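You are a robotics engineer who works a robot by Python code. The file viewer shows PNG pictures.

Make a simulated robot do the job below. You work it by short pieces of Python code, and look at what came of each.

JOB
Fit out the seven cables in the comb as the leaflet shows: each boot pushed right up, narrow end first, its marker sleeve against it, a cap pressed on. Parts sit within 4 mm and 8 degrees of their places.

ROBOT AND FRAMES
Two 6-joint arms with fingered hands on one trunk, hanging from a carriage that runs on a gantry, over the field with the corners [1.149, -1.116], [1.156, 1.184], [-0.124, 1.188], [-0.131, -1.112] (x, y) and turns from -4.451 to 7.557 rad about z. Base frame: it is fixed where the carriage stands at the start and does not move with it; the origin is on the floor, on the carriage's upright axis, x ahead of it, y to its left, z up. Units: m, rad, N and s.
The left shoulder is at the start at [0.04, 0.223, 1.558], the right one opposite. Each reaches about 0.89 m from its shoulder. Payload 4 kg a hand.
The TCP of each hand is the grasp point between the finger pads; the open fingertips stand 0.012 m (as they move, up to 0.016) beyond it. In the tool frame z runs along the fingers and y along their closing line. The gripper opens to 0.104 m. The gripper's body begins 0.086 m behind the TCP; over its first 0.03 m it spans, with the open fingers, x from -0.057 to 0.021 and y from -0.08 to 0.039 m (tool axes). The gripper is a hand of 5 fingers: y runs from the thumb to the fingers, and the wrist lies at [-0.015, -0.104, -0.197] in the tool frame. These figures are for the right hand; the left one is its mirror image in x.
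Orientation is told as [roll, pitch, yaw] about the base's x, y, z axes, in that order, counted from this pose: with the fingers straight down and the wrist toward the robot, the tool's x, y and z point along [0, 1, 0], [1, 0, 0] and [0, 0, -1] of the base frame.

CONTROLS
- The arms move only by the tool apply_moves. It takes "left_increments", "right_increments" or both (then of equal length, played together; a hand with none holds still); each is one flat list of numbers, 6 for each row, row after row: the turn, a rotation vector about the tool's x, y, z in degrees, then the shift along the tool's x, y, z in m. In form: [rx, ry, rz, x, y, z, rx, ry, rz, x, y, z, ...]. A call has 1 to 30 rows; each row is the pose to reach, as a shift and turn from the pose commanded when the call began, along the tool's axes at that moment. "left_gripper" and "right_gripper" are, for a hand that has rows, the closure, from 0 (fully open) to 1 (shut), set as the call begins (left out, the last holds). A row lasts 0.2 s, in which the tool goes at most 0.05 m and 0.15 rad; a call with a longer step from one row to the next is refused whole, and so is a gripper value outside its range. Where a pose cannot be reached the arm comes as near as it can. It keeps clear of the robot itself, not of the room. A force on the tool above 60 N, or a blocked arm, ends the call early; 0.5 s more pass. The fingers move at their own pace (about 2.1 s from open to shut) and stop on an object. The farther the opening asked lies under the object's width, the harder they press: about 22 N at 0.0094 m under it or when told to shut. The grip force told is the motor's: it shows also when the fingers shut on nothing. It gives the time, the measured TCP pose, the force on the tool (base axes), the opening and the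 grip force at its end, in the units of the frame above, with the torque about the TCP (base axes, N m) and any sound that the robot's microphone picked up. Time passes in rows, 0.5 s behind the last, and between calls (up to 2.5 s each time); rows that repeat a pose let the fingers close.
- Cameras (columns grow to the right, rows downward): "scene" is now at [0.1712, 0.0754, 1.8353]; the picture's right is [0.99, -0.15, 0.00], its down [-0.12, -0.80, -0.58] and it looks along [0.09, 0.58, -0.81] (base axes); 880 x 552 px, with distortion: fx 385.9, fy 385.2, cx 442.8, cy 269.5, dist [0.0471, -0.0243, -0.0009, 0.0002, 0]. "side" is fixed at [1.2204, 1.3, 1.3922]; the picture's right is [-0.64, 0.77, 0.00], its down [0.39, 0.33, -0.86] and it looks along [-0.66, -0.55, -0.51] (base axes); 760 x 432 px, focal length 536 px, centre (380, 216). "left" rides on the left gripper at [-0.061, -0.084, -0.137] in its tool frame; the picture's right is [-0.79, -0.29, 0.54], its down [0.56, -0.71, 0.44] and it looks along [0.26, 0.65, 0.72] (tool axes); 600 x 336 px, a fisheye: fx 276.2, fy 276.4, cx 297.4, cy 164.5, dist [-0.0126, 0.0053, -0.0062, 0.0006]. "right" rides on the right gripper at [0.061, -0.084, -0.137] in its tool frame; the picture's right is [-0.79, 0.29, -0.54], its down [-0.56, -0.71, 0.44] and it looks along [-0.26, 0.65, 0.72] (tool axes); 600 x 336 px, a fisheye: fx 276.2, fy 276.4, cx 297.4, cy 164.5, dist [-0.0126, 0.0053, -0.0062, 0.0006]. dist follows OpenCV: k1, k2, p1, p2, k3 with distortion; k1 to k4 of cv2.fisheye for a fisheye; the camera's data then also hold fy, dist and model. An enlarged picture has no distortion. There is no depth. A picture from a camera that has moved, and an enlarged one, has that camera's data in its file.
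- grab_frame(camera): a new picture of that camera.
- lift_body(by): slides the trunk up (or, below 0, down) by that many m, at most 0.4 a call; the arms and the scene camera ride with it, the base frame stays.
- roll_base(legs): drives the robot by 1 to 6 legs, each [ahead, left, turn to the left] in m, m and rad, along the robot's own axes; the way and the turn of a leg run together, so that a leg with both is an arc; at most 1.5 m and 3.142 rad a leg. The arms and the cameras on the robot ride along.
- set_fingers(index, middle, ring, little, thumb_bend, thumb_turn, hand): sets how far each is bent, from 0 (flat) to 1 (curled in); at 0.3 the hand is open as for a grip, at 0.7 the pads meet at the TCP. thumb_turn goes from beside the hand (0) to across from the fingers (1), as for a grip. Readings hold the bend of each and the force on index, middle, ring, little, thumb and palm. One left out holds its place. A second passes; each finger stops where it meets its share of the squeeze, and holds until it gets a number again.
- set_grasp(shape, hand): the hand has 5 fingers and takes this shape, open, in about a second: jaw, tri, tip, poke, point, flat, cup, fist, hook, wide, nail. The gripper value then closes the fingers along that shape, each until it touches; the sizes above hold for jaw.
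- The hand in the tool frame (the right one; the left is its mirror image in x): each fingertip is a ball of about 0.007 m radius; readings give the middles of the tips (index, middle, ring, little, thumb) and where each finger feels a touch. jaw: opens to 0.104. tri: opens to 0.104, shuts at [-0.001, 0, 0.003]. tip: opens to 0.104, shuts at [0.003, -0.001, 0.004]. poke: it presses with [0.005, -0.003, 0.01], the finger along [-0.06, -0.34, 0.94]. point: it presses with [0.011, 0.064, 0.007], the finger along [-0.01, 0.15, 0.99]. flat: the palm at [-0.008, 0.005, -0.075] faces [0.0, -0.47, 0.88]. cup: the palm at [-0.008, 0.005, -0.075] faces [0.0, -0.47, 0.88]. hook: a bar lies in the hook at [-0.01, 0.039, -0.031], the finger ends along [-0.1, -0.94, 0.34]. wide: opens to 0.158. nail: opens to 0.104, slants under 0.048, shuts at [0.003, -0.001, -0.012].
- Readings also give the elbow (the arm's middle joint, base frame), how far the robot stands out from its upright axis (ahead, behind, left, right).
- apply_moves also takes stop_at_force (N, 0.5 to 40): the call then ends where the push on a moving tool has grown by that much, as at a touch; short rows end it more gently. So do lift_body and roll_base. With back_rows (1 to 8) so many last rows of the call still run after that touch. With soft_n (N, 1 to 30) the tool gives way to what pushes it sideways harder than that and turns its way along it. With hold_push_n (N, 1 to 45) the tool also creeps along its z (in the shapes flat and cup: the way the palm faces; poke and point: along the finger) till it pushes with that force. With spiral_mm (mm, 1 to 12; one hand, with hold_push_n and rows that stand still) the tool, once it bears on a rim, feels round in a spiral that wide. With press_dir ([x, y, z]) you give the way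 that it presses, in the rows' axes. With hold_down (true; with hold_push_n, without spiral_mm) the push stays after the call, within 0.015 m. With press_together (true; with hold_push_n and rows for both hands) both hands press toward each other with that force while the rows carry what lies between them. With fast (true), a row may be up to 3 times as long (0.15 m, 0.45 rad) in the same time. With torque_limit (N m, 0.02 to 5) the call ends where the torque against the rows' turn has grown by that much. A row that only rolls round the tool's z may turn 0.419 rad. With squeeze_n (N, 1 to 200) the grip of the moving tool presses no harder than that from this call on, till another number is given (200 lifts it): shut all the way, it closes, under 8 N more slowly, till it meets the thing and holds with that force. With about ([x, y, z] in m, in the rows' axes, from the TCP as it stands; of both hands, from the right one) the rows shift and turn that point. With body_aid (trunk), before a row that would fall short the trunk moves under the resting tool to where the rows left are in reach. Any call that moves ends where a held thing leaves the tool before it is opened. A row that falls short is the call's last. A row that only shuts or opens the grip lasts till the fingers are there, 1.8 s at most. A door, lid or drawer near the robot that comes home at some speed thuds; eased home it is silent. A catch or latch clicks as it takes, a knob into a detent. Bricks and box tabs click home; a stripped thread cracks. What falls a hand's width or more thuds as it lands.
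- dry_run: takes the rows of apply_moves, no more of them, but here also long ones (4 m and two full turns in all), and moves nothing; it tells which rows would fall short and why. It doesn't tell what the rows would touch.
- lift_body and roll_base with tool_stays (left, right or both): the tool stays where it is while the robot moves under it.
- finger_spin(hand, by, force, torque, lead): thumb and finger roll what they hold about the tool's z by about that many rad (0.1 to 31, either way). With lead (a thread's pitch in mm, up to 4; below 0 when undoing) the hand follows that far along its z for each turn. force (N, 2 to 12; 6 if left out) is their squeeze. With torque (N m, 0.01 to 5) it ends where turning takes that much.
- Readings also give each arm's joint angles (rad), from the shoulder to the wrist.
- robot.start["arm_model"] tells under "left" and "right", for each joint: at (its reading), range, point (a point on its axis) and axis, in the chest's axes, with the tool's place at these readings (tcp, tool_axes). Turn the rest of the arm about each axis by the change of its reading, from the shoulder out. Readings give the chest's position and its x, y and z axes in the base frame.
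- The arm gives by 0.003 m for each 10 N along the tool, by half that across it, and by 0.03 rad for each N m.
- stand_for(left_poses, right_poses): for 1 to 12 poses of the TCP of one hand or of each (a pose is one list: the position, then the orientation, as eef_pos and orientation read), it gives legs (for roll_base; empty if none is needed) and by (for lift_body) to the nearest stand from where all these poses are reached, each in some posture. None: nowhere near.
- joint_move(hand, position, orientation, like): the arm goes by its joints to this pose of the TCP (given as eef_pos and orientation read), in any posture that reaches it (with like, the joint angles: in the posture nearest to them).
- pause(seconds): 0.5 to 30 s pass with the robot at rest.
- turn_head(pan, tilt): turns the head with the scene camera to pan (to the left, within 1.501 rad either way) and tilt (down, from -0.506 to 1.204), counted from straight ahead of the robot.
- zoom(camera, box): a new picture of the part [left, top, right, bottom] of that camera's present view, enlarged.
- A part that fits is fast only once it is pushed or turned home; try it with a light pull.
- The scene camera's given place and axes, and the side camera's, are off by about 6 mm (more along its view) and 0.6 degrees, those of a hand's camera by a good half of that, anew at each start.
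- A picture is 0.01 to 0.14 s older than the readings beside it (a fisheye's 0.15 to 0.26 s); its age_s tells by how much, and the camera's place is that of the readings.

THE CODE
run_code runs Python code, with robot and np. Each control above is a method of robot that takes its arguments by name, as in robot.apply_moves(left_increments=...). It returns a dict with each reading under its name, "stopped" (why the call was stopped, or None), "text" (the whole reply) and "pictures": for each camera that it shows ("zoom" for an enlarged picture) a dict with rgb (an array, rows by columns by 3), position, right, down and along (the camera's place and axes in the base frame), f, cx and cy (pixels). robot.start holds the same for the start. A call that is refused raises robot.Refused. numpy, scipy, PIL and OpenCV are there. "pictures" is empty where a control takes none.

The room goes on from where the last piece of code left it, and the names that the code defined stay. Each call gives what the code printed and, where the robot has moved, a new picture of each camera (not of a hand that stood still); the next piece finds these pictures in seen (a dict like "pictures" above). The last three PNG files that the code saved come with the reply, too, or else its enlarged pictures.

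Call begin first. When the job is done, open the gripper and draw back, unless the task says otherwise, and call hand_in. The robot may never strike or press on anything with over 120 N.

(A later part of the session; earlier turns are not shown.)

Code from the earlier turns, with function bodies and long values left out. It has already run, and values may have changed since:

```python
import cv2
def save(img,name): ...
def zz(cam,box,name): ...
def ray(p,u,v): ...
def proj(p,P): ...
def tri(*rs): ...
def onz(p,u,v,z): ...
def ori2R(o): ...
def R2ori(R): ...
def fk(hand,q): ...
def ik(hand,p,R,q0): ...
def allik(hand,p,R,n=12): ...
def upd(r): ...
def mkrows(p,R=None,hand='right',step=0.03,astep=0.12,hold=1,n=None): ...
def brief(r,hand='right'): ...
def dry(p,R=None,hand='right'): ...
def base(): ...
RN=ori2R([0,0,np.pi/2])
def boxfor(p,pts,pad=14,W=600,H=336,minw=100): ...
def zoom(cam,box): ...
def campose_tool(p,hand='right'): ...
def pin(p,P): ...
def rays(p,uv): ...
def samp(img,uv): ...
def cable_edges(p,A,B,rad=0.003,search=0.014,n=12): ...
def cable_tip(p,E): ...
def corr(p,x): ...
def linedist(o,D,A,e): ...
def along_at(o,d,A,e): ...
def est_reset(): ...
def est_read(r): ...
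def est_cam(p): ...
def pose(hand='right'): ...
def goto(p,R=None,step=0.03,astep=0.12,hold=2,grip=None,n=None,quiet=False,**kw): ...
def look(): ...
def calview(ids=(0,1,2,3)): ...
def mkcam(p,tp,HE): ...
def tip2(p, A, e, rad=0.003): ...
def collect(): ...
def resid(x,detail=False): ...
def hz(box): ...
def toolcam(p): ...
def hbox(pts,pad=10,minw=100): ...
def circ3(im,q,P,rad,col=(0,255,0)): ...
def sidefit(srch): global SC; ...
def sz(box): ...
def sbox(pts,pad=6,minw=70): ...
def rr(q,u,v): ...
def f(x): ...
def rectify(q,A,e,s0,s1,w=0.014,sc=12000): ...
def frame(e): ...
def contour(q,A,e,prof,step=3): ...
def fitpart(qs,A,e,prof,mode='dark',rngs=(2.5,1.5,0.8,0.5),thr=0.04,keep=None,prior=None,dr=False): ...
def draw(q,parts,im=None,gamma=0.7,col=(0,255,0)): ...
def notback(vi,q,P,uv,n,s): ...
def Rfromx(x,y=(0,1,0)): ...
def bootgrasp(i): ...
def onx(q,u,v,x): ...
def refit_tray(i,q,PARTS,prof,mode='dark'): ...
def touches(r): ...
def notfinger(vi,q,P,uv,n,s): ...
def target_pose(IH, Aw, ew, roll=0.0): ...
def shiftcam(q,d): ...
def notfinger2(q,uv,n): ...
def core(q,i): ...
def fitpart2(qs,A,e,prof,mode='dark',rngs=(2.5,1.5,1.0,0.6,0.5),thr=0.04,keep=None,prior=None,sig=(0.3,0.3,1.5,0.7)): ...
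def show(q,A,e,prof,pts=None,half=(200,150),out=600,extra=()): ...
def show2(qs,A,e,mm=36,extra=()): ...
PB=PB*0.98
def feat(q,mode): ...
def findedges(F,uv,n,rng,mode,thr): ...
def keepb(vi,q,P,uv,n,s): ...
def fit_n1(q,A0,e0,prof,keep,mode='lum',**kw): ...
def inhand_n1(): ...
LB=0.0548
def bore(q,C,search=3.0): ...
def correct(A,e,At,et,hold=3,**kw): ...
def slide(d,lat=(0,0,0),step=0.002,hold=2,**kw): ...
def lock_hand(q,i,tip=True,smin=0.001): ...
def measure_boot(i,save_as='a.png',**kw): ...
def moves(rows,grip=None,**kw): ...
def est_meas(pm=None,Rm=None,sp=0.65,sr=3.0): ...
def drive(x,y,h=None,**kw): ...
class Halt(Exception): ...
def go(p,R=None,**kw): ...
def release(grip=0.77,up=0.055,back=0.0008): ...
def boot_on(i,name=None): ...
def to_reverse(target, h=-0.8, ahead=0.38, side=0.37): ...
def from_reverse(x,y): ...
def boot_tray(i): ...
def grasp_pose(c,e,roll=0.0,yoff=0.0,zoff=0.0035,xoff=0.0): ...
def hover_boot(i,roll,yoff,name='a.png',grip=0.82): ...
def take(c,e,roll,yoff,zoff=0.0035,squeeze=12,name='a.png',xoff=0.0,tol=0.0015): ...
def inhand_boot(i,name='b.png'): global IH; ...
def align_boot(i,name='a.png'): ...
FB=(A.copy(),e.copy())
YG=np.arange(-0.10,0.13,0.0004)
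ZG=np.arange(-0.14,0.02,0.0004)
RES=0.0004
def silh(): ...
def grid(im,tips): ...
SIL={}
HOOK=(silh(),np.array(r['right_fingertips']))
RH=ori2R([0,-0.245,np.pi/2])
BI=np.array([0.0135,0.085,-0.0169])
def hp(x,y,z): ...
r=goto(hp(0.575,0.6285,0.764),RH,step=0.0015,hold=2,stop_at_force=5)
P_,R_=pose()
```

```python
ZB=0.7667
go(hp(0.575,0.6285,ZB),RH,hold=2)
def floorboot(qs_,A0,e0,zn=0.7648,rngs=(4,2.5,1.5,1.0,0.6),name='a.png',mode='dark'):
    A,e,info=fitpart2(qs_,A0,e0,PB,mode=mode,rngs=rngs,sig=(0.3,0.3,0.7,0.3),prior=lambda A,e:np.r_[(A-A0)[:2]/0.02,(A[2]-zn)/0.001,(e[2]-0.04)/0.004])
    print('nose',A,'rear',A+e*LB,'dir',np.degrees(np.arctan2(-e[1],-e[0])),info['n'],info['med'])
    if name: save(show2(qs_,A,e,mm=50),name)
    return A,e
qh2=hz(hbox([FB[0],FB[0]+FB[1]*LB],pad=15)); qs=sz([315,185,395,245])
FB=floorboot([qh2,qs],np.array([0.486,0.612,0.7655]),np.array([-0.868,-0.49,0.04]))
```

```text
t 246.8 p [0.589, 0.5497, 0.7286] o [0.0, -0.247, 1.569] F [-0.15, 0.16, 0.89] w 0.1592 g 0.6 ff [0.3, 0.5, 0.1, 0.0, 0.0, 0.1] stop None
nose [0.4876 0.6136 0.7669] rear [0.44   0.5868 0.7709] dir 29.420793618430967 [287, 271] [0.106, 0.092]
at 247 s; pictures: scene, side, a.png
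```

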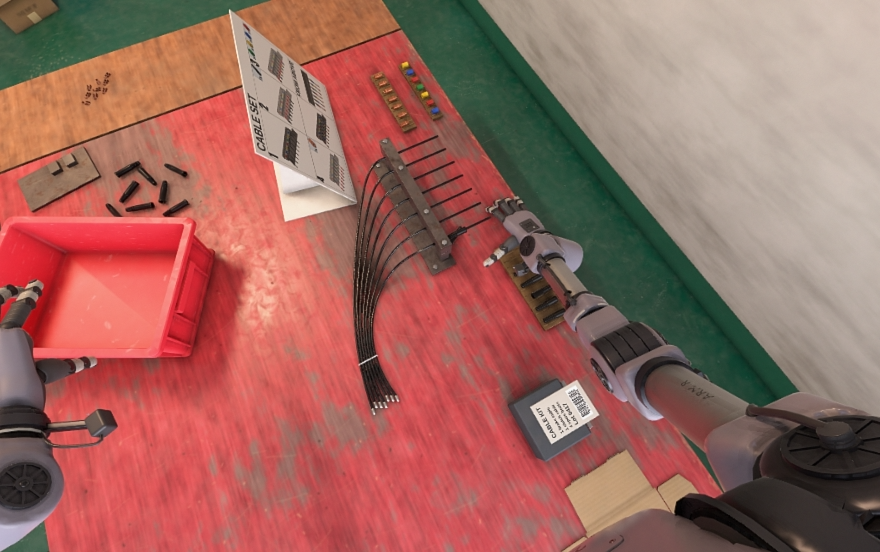

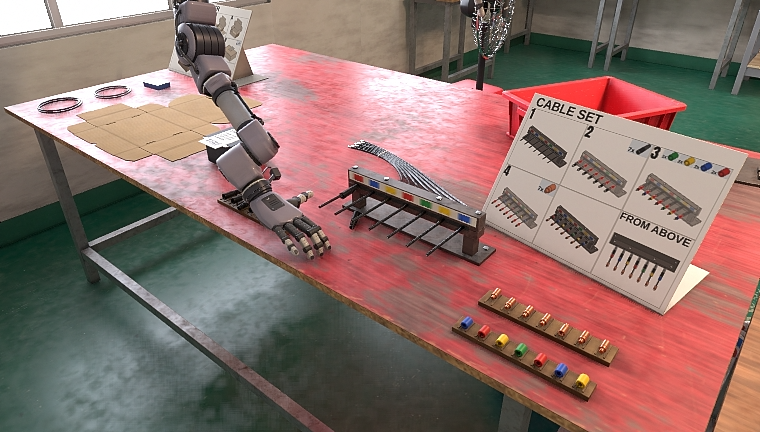

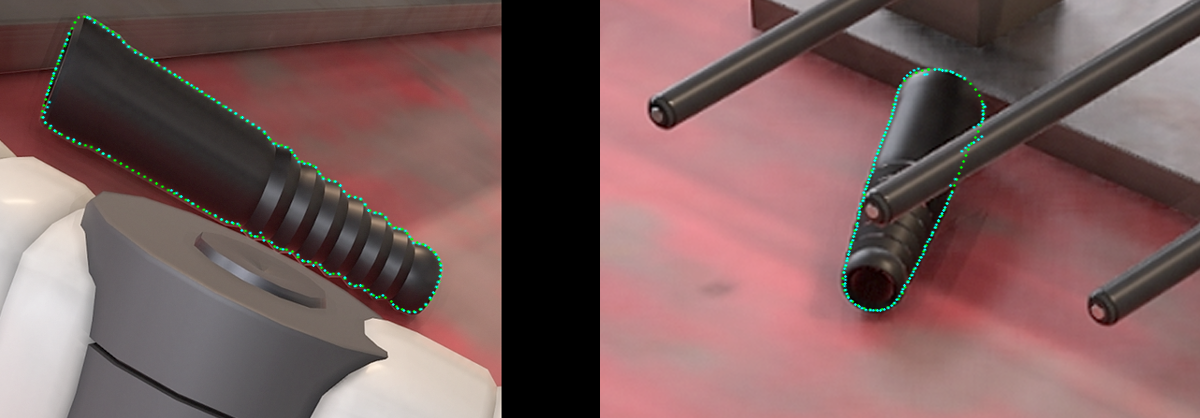

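```python
ZB=0.7680
go(hp(0.575,0.6285,ZB),RH,hold=1,quiet=True)
r=go(hp(0.535,0.6285,ZB),RH,step=0.004,hold=2,stop_at_force=5); print(touches(r))
a=sz([290,175,400,255])['rgb']
r=go(hp(0.500,0.6285,ZB),RH,step=0.004,hold=2,stop_at_force=5); print(touches(r))
save(np.vstack([a,sz([290,175,400,255])['rgb']]),'a.png')
```

```text
t 249.9 p [0.5488, 0.5501, 0.7314] o [0.001, -0.245, 1.569] F [-0.14, 0.0, -0.14] w 0.1592 g 0.0 ff [0.0, 0.1, 0.0, 0.0, 0.1, 0.0] stop None
None
t 252.3 p [0.5145, 0.5502, 0.7304] o [0.001, -0.245, 1.569] F [-0.22, 0.23, 0.02] w 0.1592 g 0.1 ff [0.1, 0.1, 0.0, 0.1, 0.1, 0.1] stop None
None
at 252 s; pictures: scene, right, side, a.png
```

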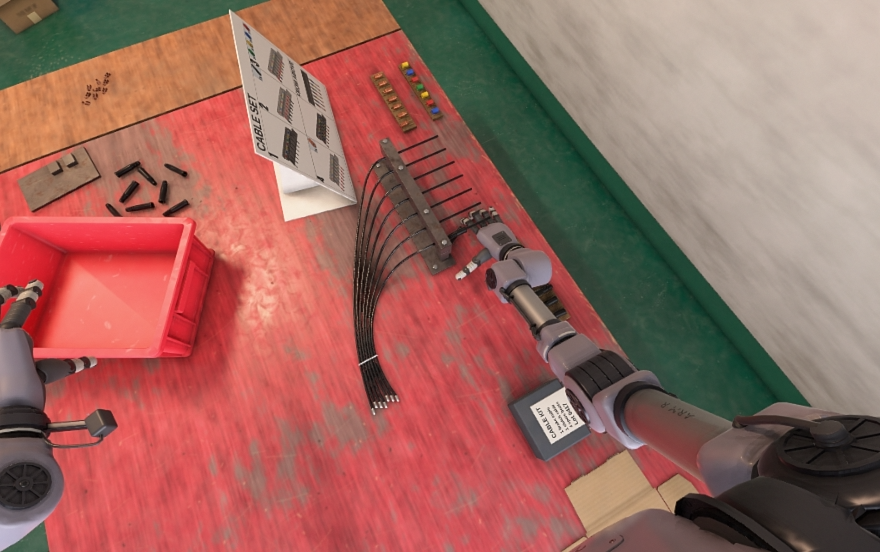

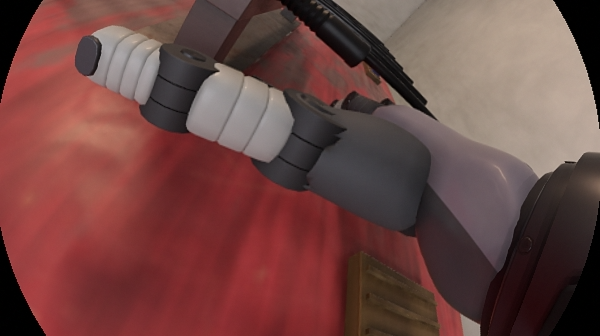

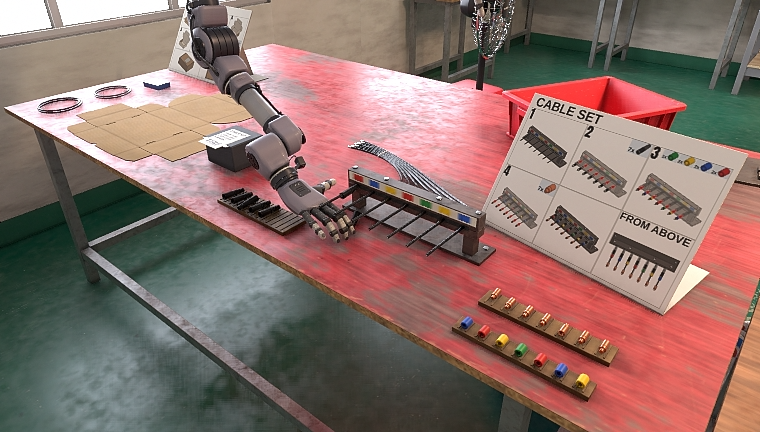

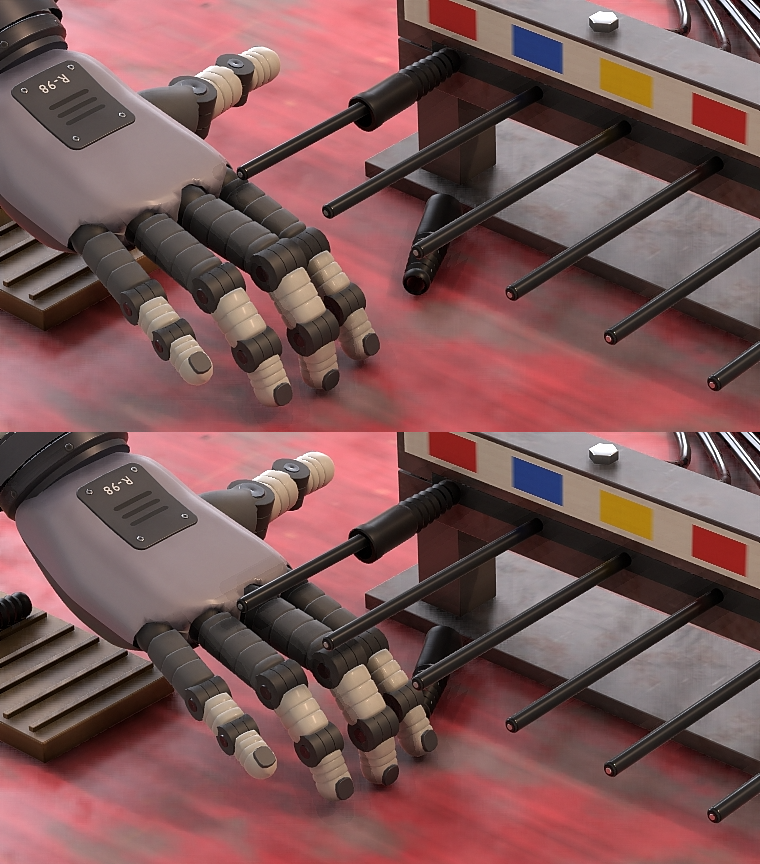

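```python
r=go(hp(0.481,0.6285,ZB),RH,step=0.003,hold=2,stop_at_force=5); print(touches(r))
a=sz([300,180,390,245])['rgb']
r=go(hp(0.478,0.606,ZB),RH,step=0.001,hold=2,stop_at_force=5); print(touches(r))
b=sz([300,180,390,245])['rgb']
save(np.vstack([a,b]),'a.png')
```

```text
t 254.5 p [0.4949, 0.5501, 0.7326] o [0.001, -0.245, 1.569] F [0.2, -0.29, 0.53] w 0.1592 g 0.0 ff [0.0, 0.0, 0.0, 0.0, 0.0, 0.0] stop None
None
t 259.6 p [0.4916, 0.5288, 0.7306] o [0.001, -0.247, 1.569] F [0.24, 0.34, 0.44] w 0.1595 g 0.1 ff [0.5, 0.0, 0.0, 0.0, 0.1, 0.0] stop None
[[0.0135, 0.0779, -0.0198], None, None, None, None]
at 260 s; pictures: scene, right, side, a.png
```

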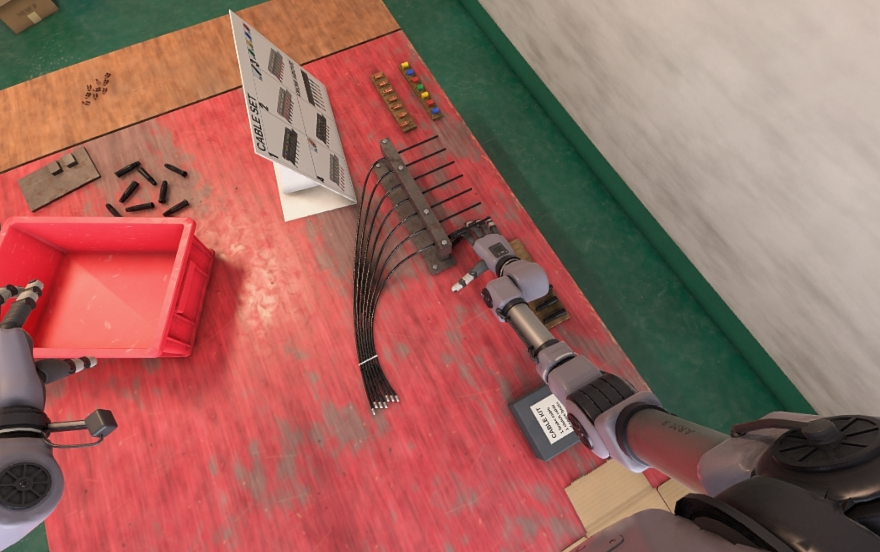

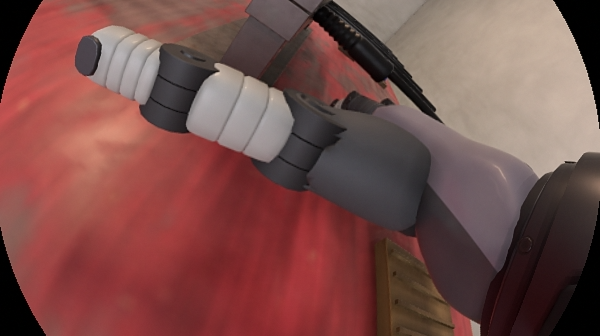

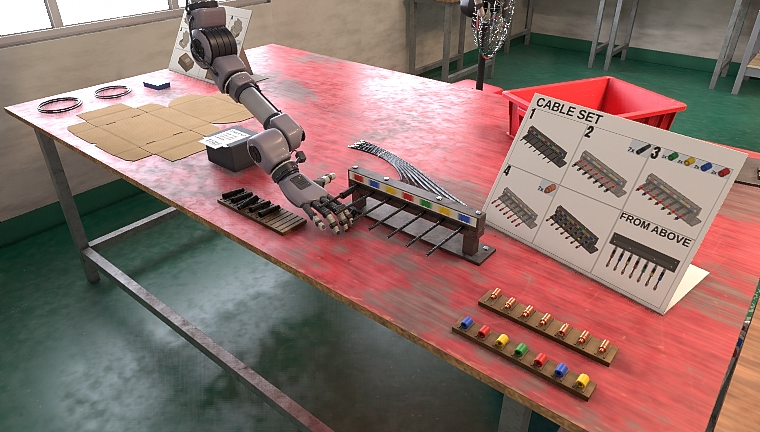

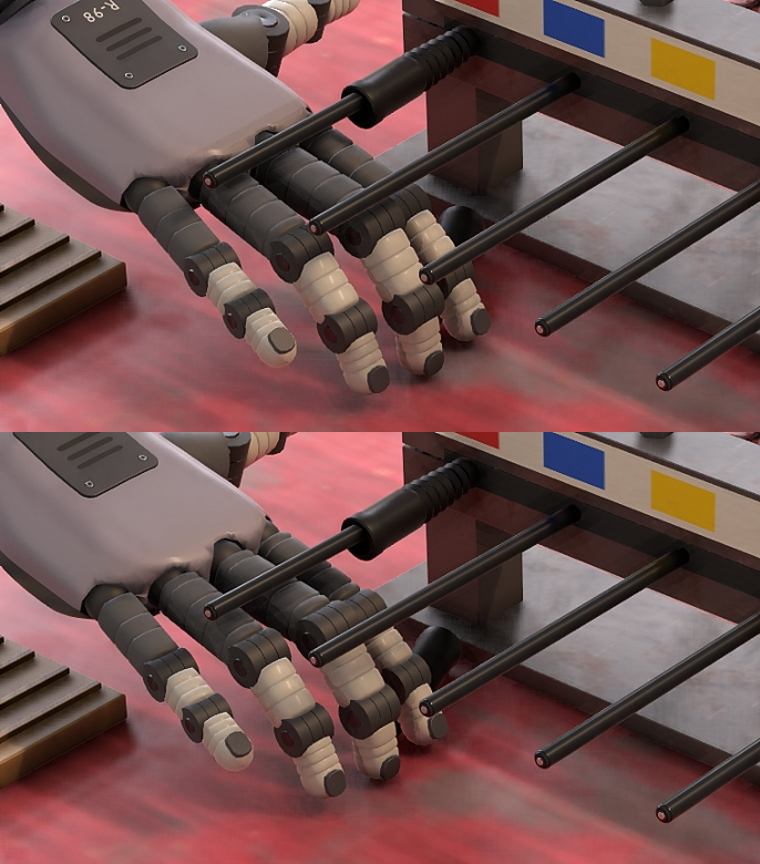

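```python
q=sz([300,180,390,245]); print(onz(q,439,214,0.7685))
p=robot.grab_frame(camera='scene')['pictures']['scene']; u,v=proj(p,[0.46,0.59,0.77]); qq=zz('scene',[u-40,v-28,u+40,v+28],'b.png')
q=sz([335,195,375,235]); im=q['rgb'].copy(); im=(255*(im/255.)**0.6).astype(np.uint8)
for x in np.arange(0.43,0.50,0.01):
    for y in np.arange(0.56,0.63,0.01):
        a=pin(q,[[x,y,0.7685]])[0][0]; cv2.circle(im,(int(a[0]),int(a[1])),2,(0,255,0) if (abs(x-0.44)<1e-6 or abs(y-0.58)<1e-6) else (0,200,255),-1)
save(im,'a.png')
```

```text
[0.4382 0.5756 0.7685]
at 260 s; pictures: b.png, a.png
```

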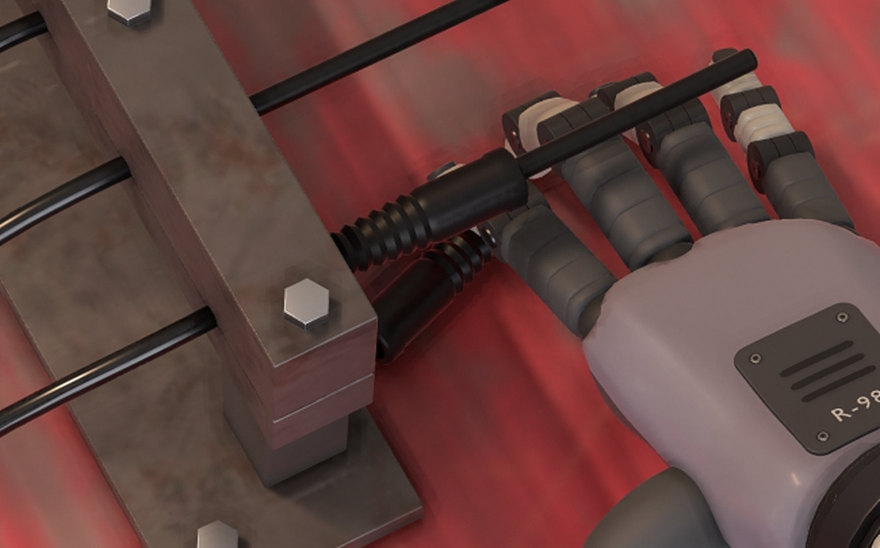

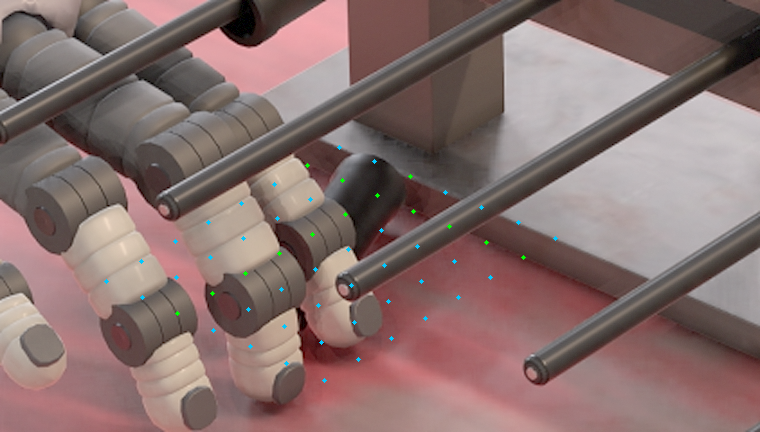

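```python
def head(P,w=45,h=32):
    p=robot.grab_frame(camera='scene')['pictures']['scene']; u,v=proj(p,P); return zoom('scene',[u-w,v-h,u+w,v+h])
go(hp(0.478,0.6115,ZB),RH,step=0.002,hold=1,quiet=True)
r=go(hp(0.463,0.6115,ZB),RH,step=0.002,hold=2,stop_at_force=5); print(touches(r))
ims=[]
for y in (0.587,0.562):
    r=go(hp(0.463,y,ZB),RH,step=0.001,hold=2,stop_at_force=5); print(touches(r))
    ims.append(head([0.46,y-0.01,0.77])['rgb'][::1,::1])
save(np.vstack(ims),'a.png')
```

```text
t 263.2 p [0.4761, 0.5332, 0.7303] o [0.0, -0.245, 1.569] F [-0.07, -0.42, -0.04] w 0.1592 g 0.0 ff [0.1, 0.0, 0.0, 0.0, 0.0, 0.0] stop None
None
t 268.8 p [0.4758, 0.5105, 0.7318] o [0.002, -0.25, 1.57] F [-0.36, 1.23, 2.37] w 0.1594 g 1.2 ff [1.4, 1.0, 0.1, 0.0, 0.0, 0.0] stop None
[[0.0146, 0.0805, -0.0212], [-0.0095, 0.081, -0.0159], None, None, None]
t 274.9 p [0.4788, 0.4877, 0.7357] o [0.005, -0.276, 1.565] F [1.73, 3.0, 8.12] w 0.1599 g 2.7 ff [3.1, 1.7, 0.1, 0.0, 0.1, 0.0] stop stopped in row 28 (right hand): the force on the tool changed by as much as was asked; the commanded pose now lies on the row's line, as far along as the tool got
Traceback (most recent call last):
  File "code60", line 8, in <module>
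    r=go(hp(0.463,y,ZB),RH,step=0.001,hold=2,stop_at_force=5); print(touches(r))
  File "code44", line 5, in go
    if r['stopped'] or r['short']: raise Halt('move ended early')
                                   ^^^^^^^^^^^^^^^^^^^^^^^^^^^^^^
Halt: move ended early
at 275 s; pictures: scene, right, side, 353_zoom.png
```

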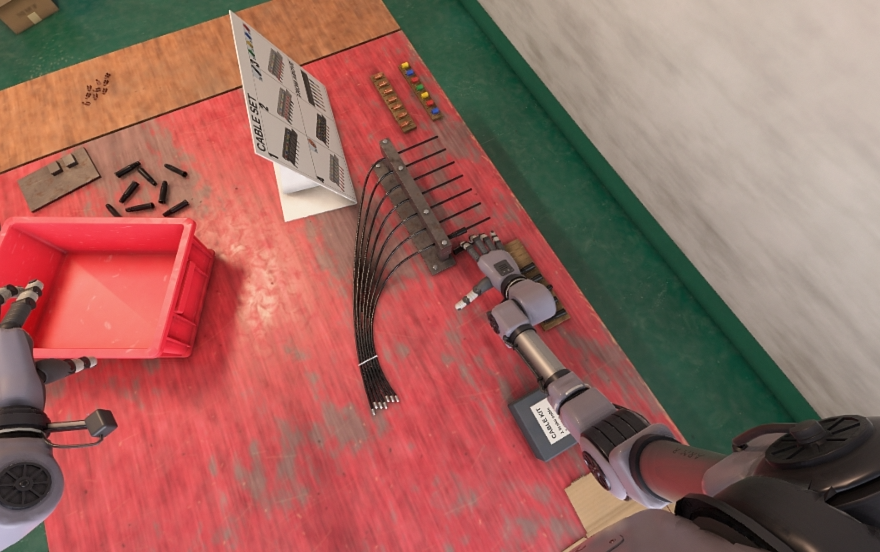

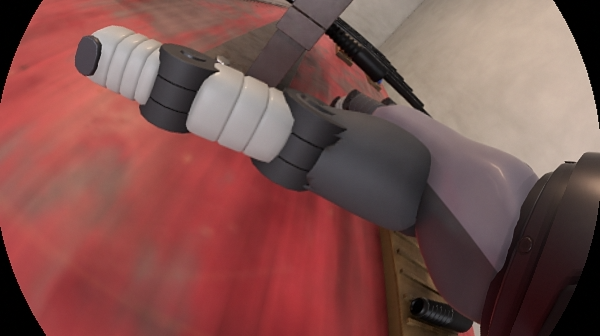

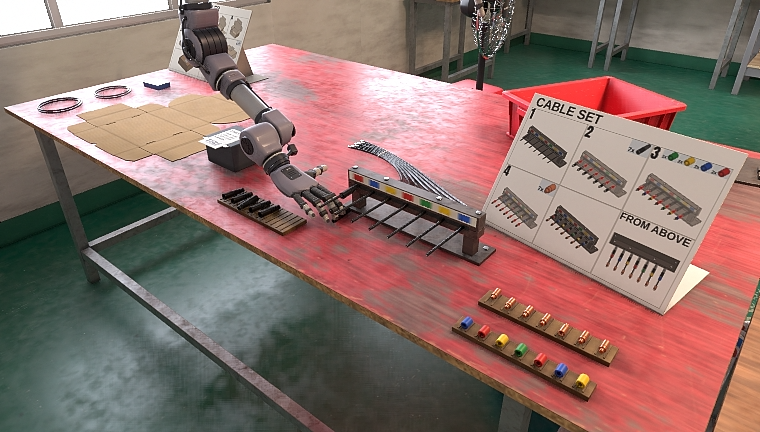

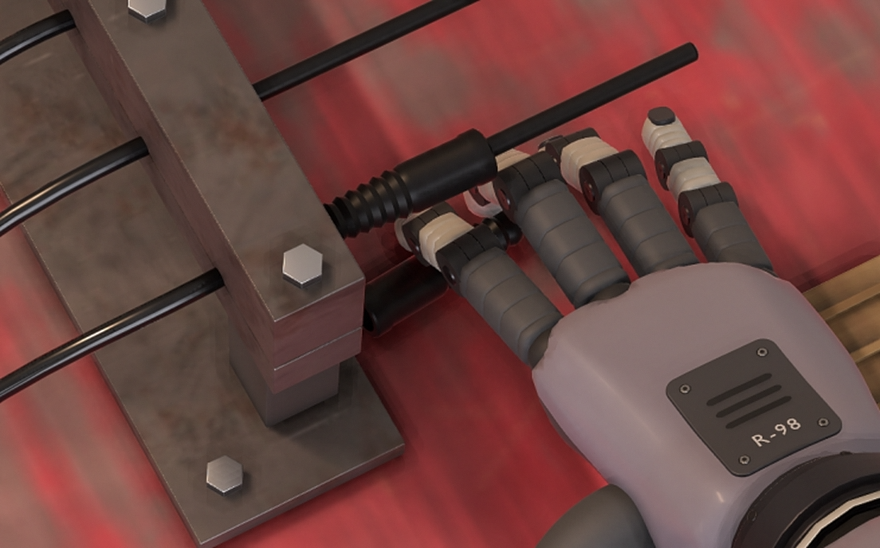

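```python
r=goto(hp(0.464,0.571,ZB+0.001),RH,step=0.001,hold=3); print(touches(r))
a=head([0.46,0.55,0.77]); q=sz([305,180,385,240]); save(a['rgb'],'a.png'); save(q['rgb'],'b.png')
```

```text
t 277.4 p [0.478, 0.4942, 0.734] o [-0.004, -0.247, 1.57] F [2.12, 2.41, 5.97] w 0.1602 g 3.2 ff [3.9, 2.6, 0.1, 0.0, 0.0, 0.0] stop None
[[0.0151, 0.0843, -0.0182], [-0.0099, 0.0834, -0.0147], None, None, None]
at 277 s; pictures: scene, right, side, a.png, b.png
```

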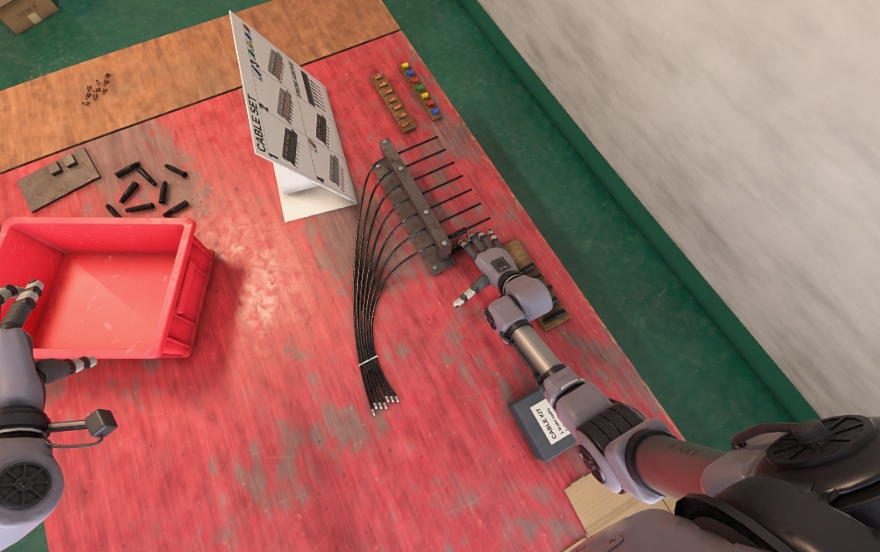

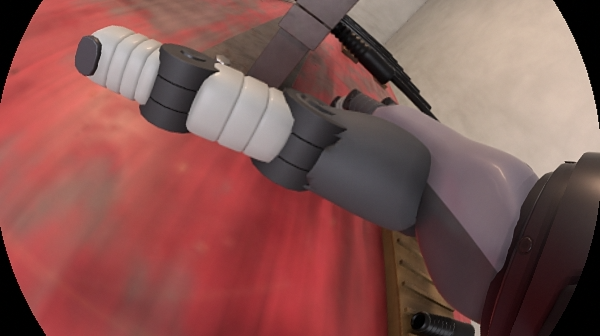

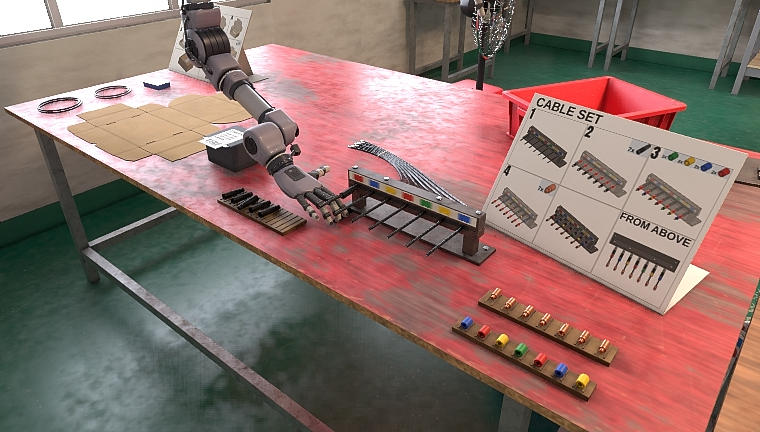

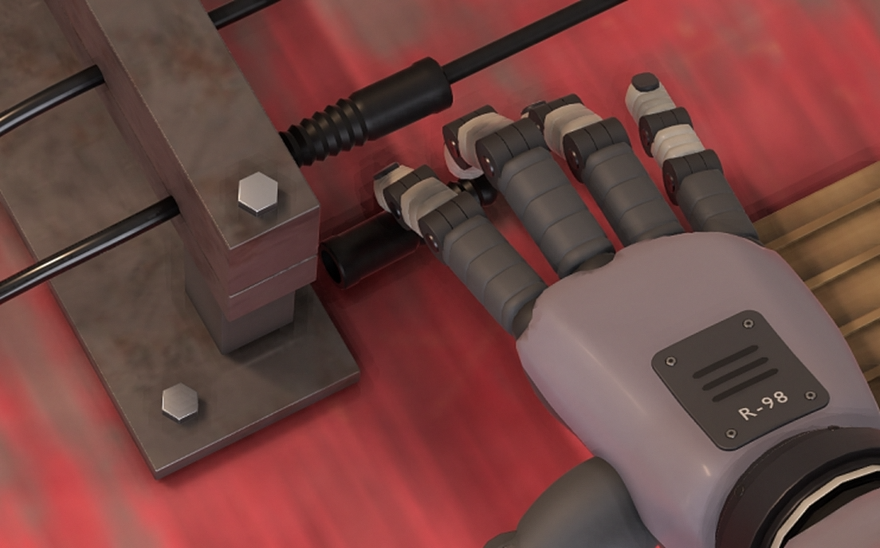

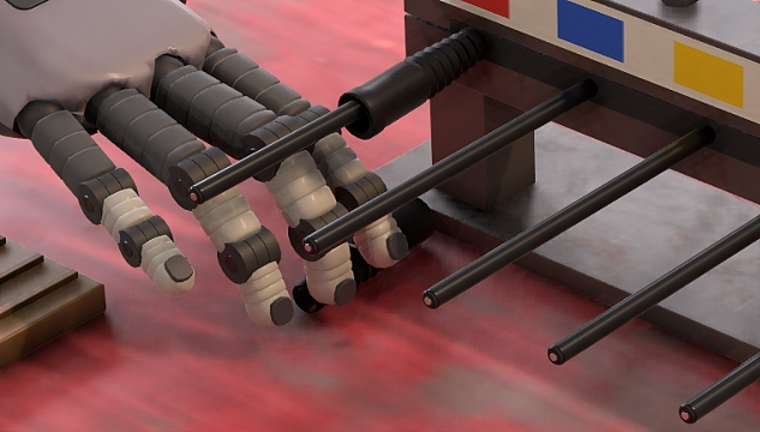

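```python
r=goto(hp(0.464,0.568,ZB+0.016),RH,step=0.001,hold=3); print(touches(r), r['right_fingertips'][:2])
a=head([0.46,0.55,0.77]); save(a['rgb'],'a.png')
r=go(hp(0.525,0.566,ZB+0.016),RH,step=0.005,hold=2,stop_at_force=5)
q=sz([305,180,385,240]); save(q['rgb'],'b.png')
```

```text
t 281.3 p [0.4758, 0.4876, 0.7438] o [0.001, -0.234, 1.572] F [-0.17, 0.04, 0.21] w 0.1593 g 0.1 ff [0.1, 0.0, 0.0, 0.0, 0.1, 0.0] stop None
None [[0.0145, 0.0848, -0.0165], [-0.0104, 0.0864, -0.0161]]
t 284.5 p [0.5382, 0.4872, 0.7482] o [0.001, -0.234, 1.572] F [0.2, 0.32, 0.21] w 0.1593 g 0.1 ff [0.0, 0.0, 0.1, 0.1, 0.1, 0.0] stop None
at 285 s; pictures: scene, right, side, a.png, b.png
```

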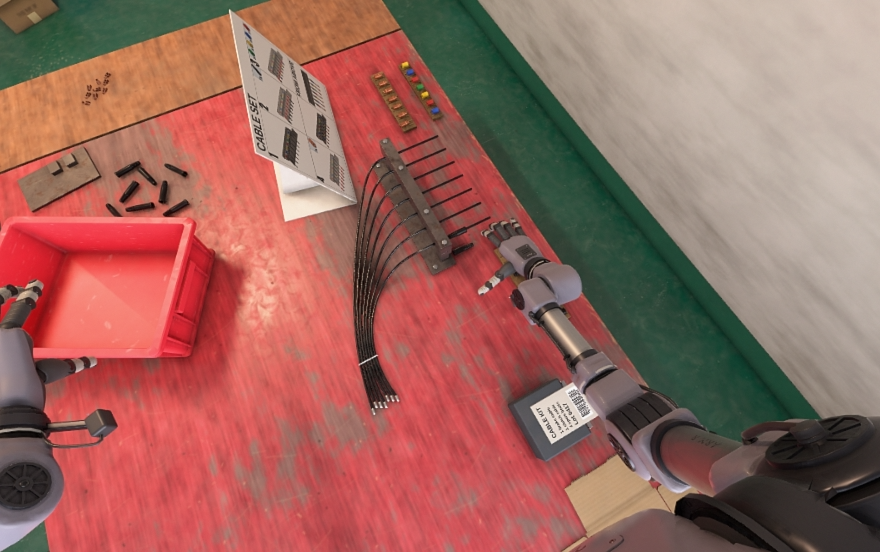

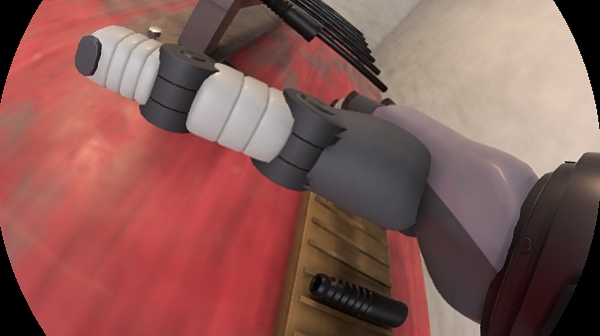

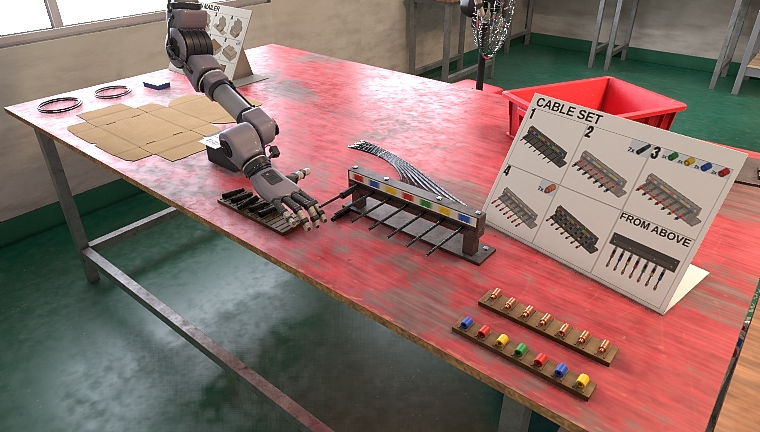

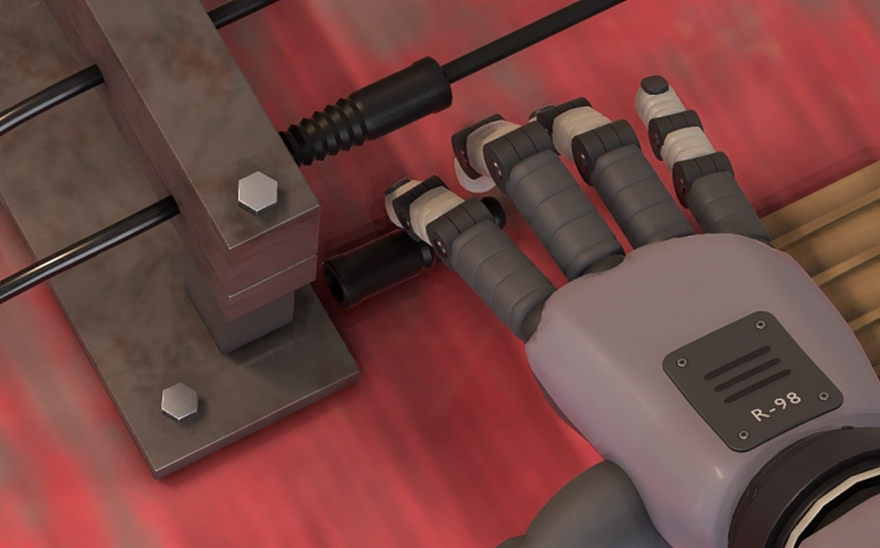

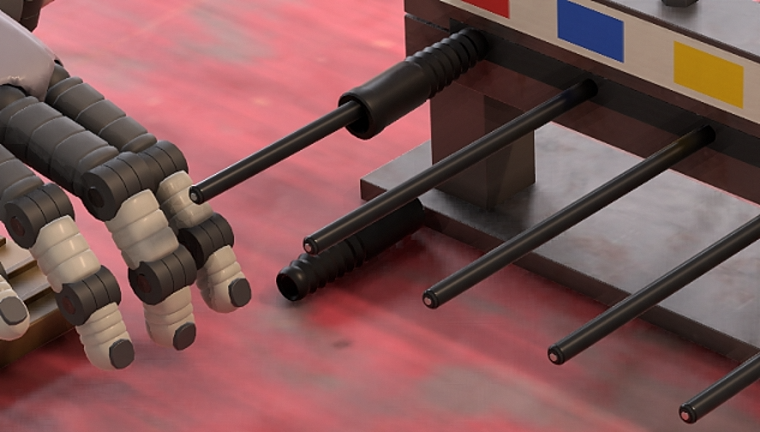

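```python
N=onz(q,290,286,0.7665); W=onz(q,410,213,0.7685); print(N,W)
RH=ori2R([0,0.03,np.pi/2]); ZB=0.7672
yb=N[1]+(W[1]-N[1])*(N[0]-0.458)/(N[0]-W[0]); y0=max(N[1]+0.0155,yb+0.017); print(yb,y0)
go(hp(0.525,0.566,ZB+0.003),RH,step=0.005,astep=0.04,hold=2,stop_at_force=5); look()
r=go(hp(0.525,y0,ZB),RH,step=0.003,hold=2,stop_at_force=5); print(touches(r))
r=go(hp(0.458,y0,ZB),RH,step=0.004,hold=2,stop_at_force=5); print(touches(r))
ims=[head([0.46,0.55,0.77])['rgb']]
r=goto(hp(0.458,y0-0.02,ZB),RH,step=0.001,hold=2,stop_at_force=4.5); print(touches(r))
ims.append(head([0.46,0.55,0.77])['rgb'])
save(np.vstack(ims),'a.png')
```

```text
[0.4898 0.5584 0.7665] [0.4362 0.5593 0.7685]
0.5589376993163822 0.5759376993163822
t 286.5 p [0.5388, 0.4821, 0.7563] o [0.001, 0.038, 1.57] F [-0.41, -0.12, -0.12] w 0.1593 g 0.0 ff [0.0, 0.1, 0.0, 0.0, 0.0, 0.0] stop None
t 287.9 p [0.54, 0.4903, 0.7543] o [0.001, 0.036, 1.57] F [-0.05, -0.19, 0.03] w 0.1593 g 0.3 ff [0.0, 0.2, 0.1, 0.0, 0.0, 0.0] stop None
None
t 291.9 p [0.4708, 0.4903, 0.753] o [0.001, 0.036, 1.57] F [0.29, 0.03, 0.77] w 0.1593 g 0.3 ff [0.0, 0.4, 0.0, 0.0, 0.0, 0.0] stop None
[None, [-0.011, 0.0897, -0.0099], None, None, None]
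t 296.5 p [0.4724, 0.4699, 0.7538] o [0.001, 0.036, 1.57] F [0.11, 0.18, 0.61] w 0.1592 g 0.3 ff [0.3, 0.0, 0.0, 0.1, 0.1, 0.0] stop None
[[0.0134, 0.0779, -0.0192], None, None, None, None]
at 297 s; pictures: scene, right, side, a.png
```

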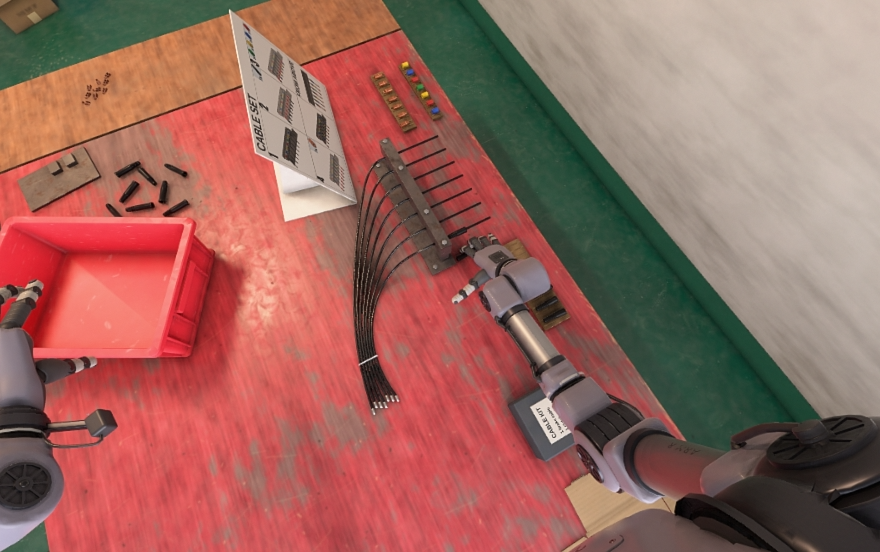

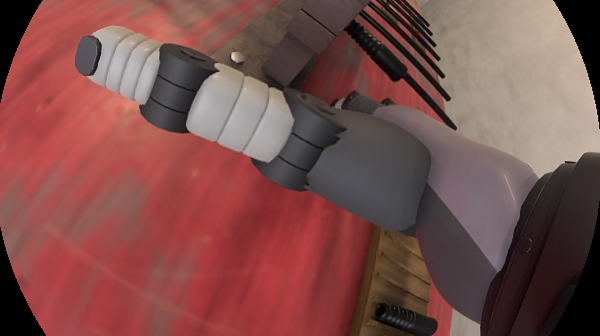

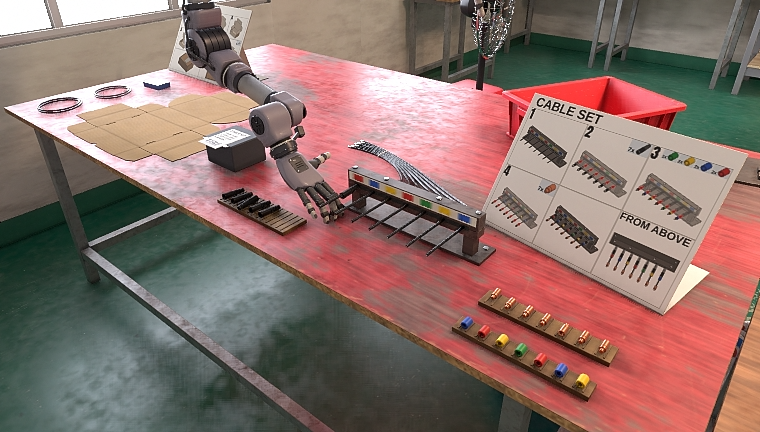

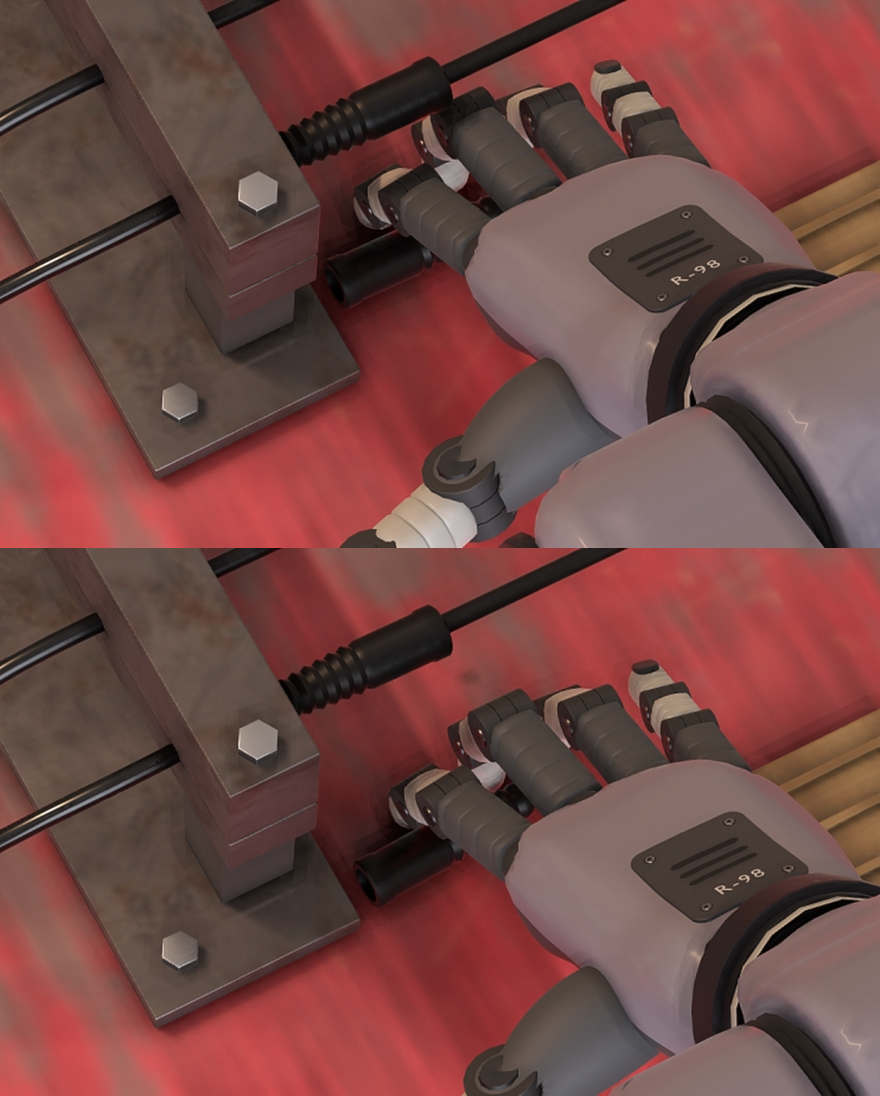

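```python
RH=ori2R([0,0.12,np.pi/2]); ZB=0.7674
y=y0-0.02
for k in range(3):
    y-=0.027
    r=goto(hp(0.459,y,ZB),RH,step=0.0012,hold=2,stop_at_force=4.5); print(touches(r))
    if r['stopped'] or r['short']: break
save(head([0.46,0.48,0.77])['rgb'],'a.png')
```

```text
t 302.1 p [0.4726, 0.4436, 0.7612] o [0.002, 0.121, 1.574] F [0.36, -0.05, 0.22] w 0.1592 g 0.3 ff [0.0, 0.5, 0.1, 0.0, 0.0, 0.0] stop None
[None, [-0.0113, 0.0899, -0.0103], None, None, None]
t 307.3 p [0.4728, 0.4151, 0.7617] o [0.002, 0.121, 1.574] F [-0.14, -0.19, 0.04] w 0.1592 g 0.1 ff [0.0, 0.2, 0.0, 0.0, 0.0, 0.0] stop None
None
t 312.5 p [0.472, 0.3883, 0.7615] o [0.004, 0.121, 1.574] F [0.44, -0.32, -0.04] w 0.1592 g 0.0 ff [0.1, 0.1, 0.0, 0.1, 0.0, 0.0] stop None
None
at 313 s; pictures: scene, right, side, a.png
```

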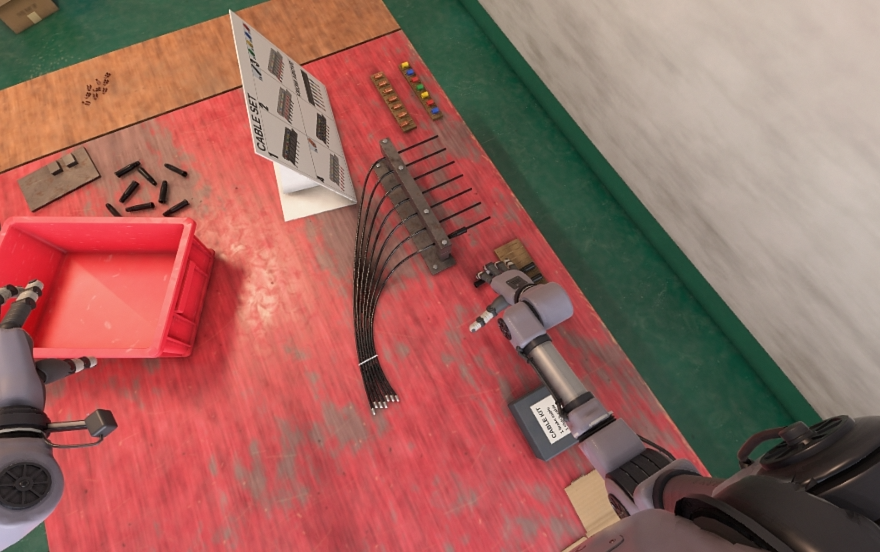

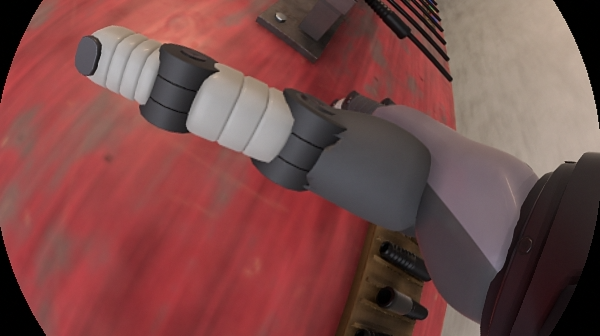

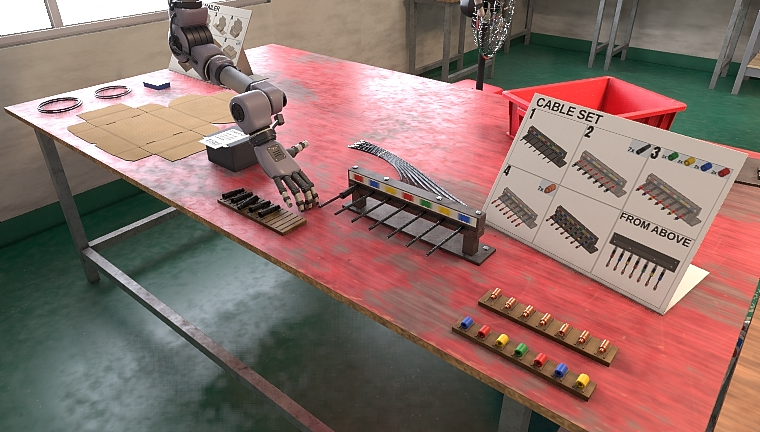

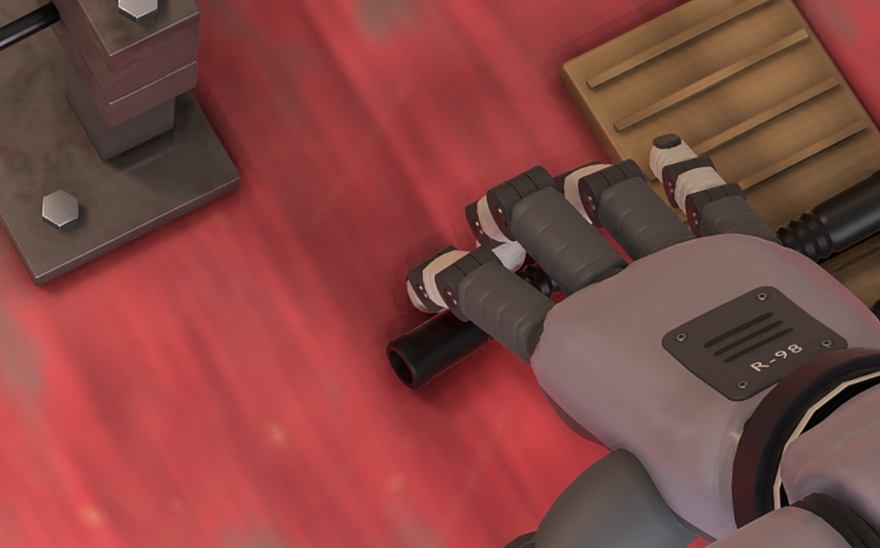

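```python
go(hp(0.459,y+0.006,ZB+0.002),RH,step=0.002,hold=1,quiet=True)
go(hp(0.459,y+0.010,ZB+0.09),RH,step=0.012,hold=1,quiet=True)
go([0.52,0.47,0.88],RN,hold=1,quiet=True)
r=upd(robot.set_grasp(shape='tri',hand='right')); r=upd(robot.pause(seconds=1.5)); print(r['right_fingertips'],r['right_bend'])
r=moves([[0]*6]*8,grip=0.72); print(r['right_fingertips'],r['right_bend'])
go([0.52,0.47,0.85],RN,hold=3,quiet=True)
pts=[[0.43,0.455,0.767],[0.50,0.465,0.767]]
qh=hz(hbox(pts,pad=15)); qs=sz(sbox(pts,minw=60))
FB=floorboot([qh,qs],np.array([0.491,0.464,0.7665]),np.array([-1,-0.07,0.04]),zn=0.7662,rngs=(6,4,2.5,1.5,1,0.6))
```

```text
[[0.0106, 0.0544, 0.0035], [-0.0106, 0.0589, 0.0043], [-0.0261, -0.007, -0.055], [-0.0419, -0.0101, -0.0617], [-0.0006, -0.0599, 0.0007]] [0.32, 0.3, 0.95, 0.96, 0.18, 0.98]
[[0.0065, 0.0221, 0.0041], [-0.01, 0.0211, 0.0041], [-0.0261, -0.007, -0.055], [-0.0419, -0.0101, -0.0617], [-0.0002, -0.0218, 0.0035]] [0.59, 0.59, 0.95, 0.96, 0.59, 1.0]
nose [0.4944 0.4629 0.766 ] rear [0.44   0.4578 0.7699] dir 5.339868138899293 [689, 325] [0.068, 0.066]
at 324 s; pictures: scene, right, side, a.png
```

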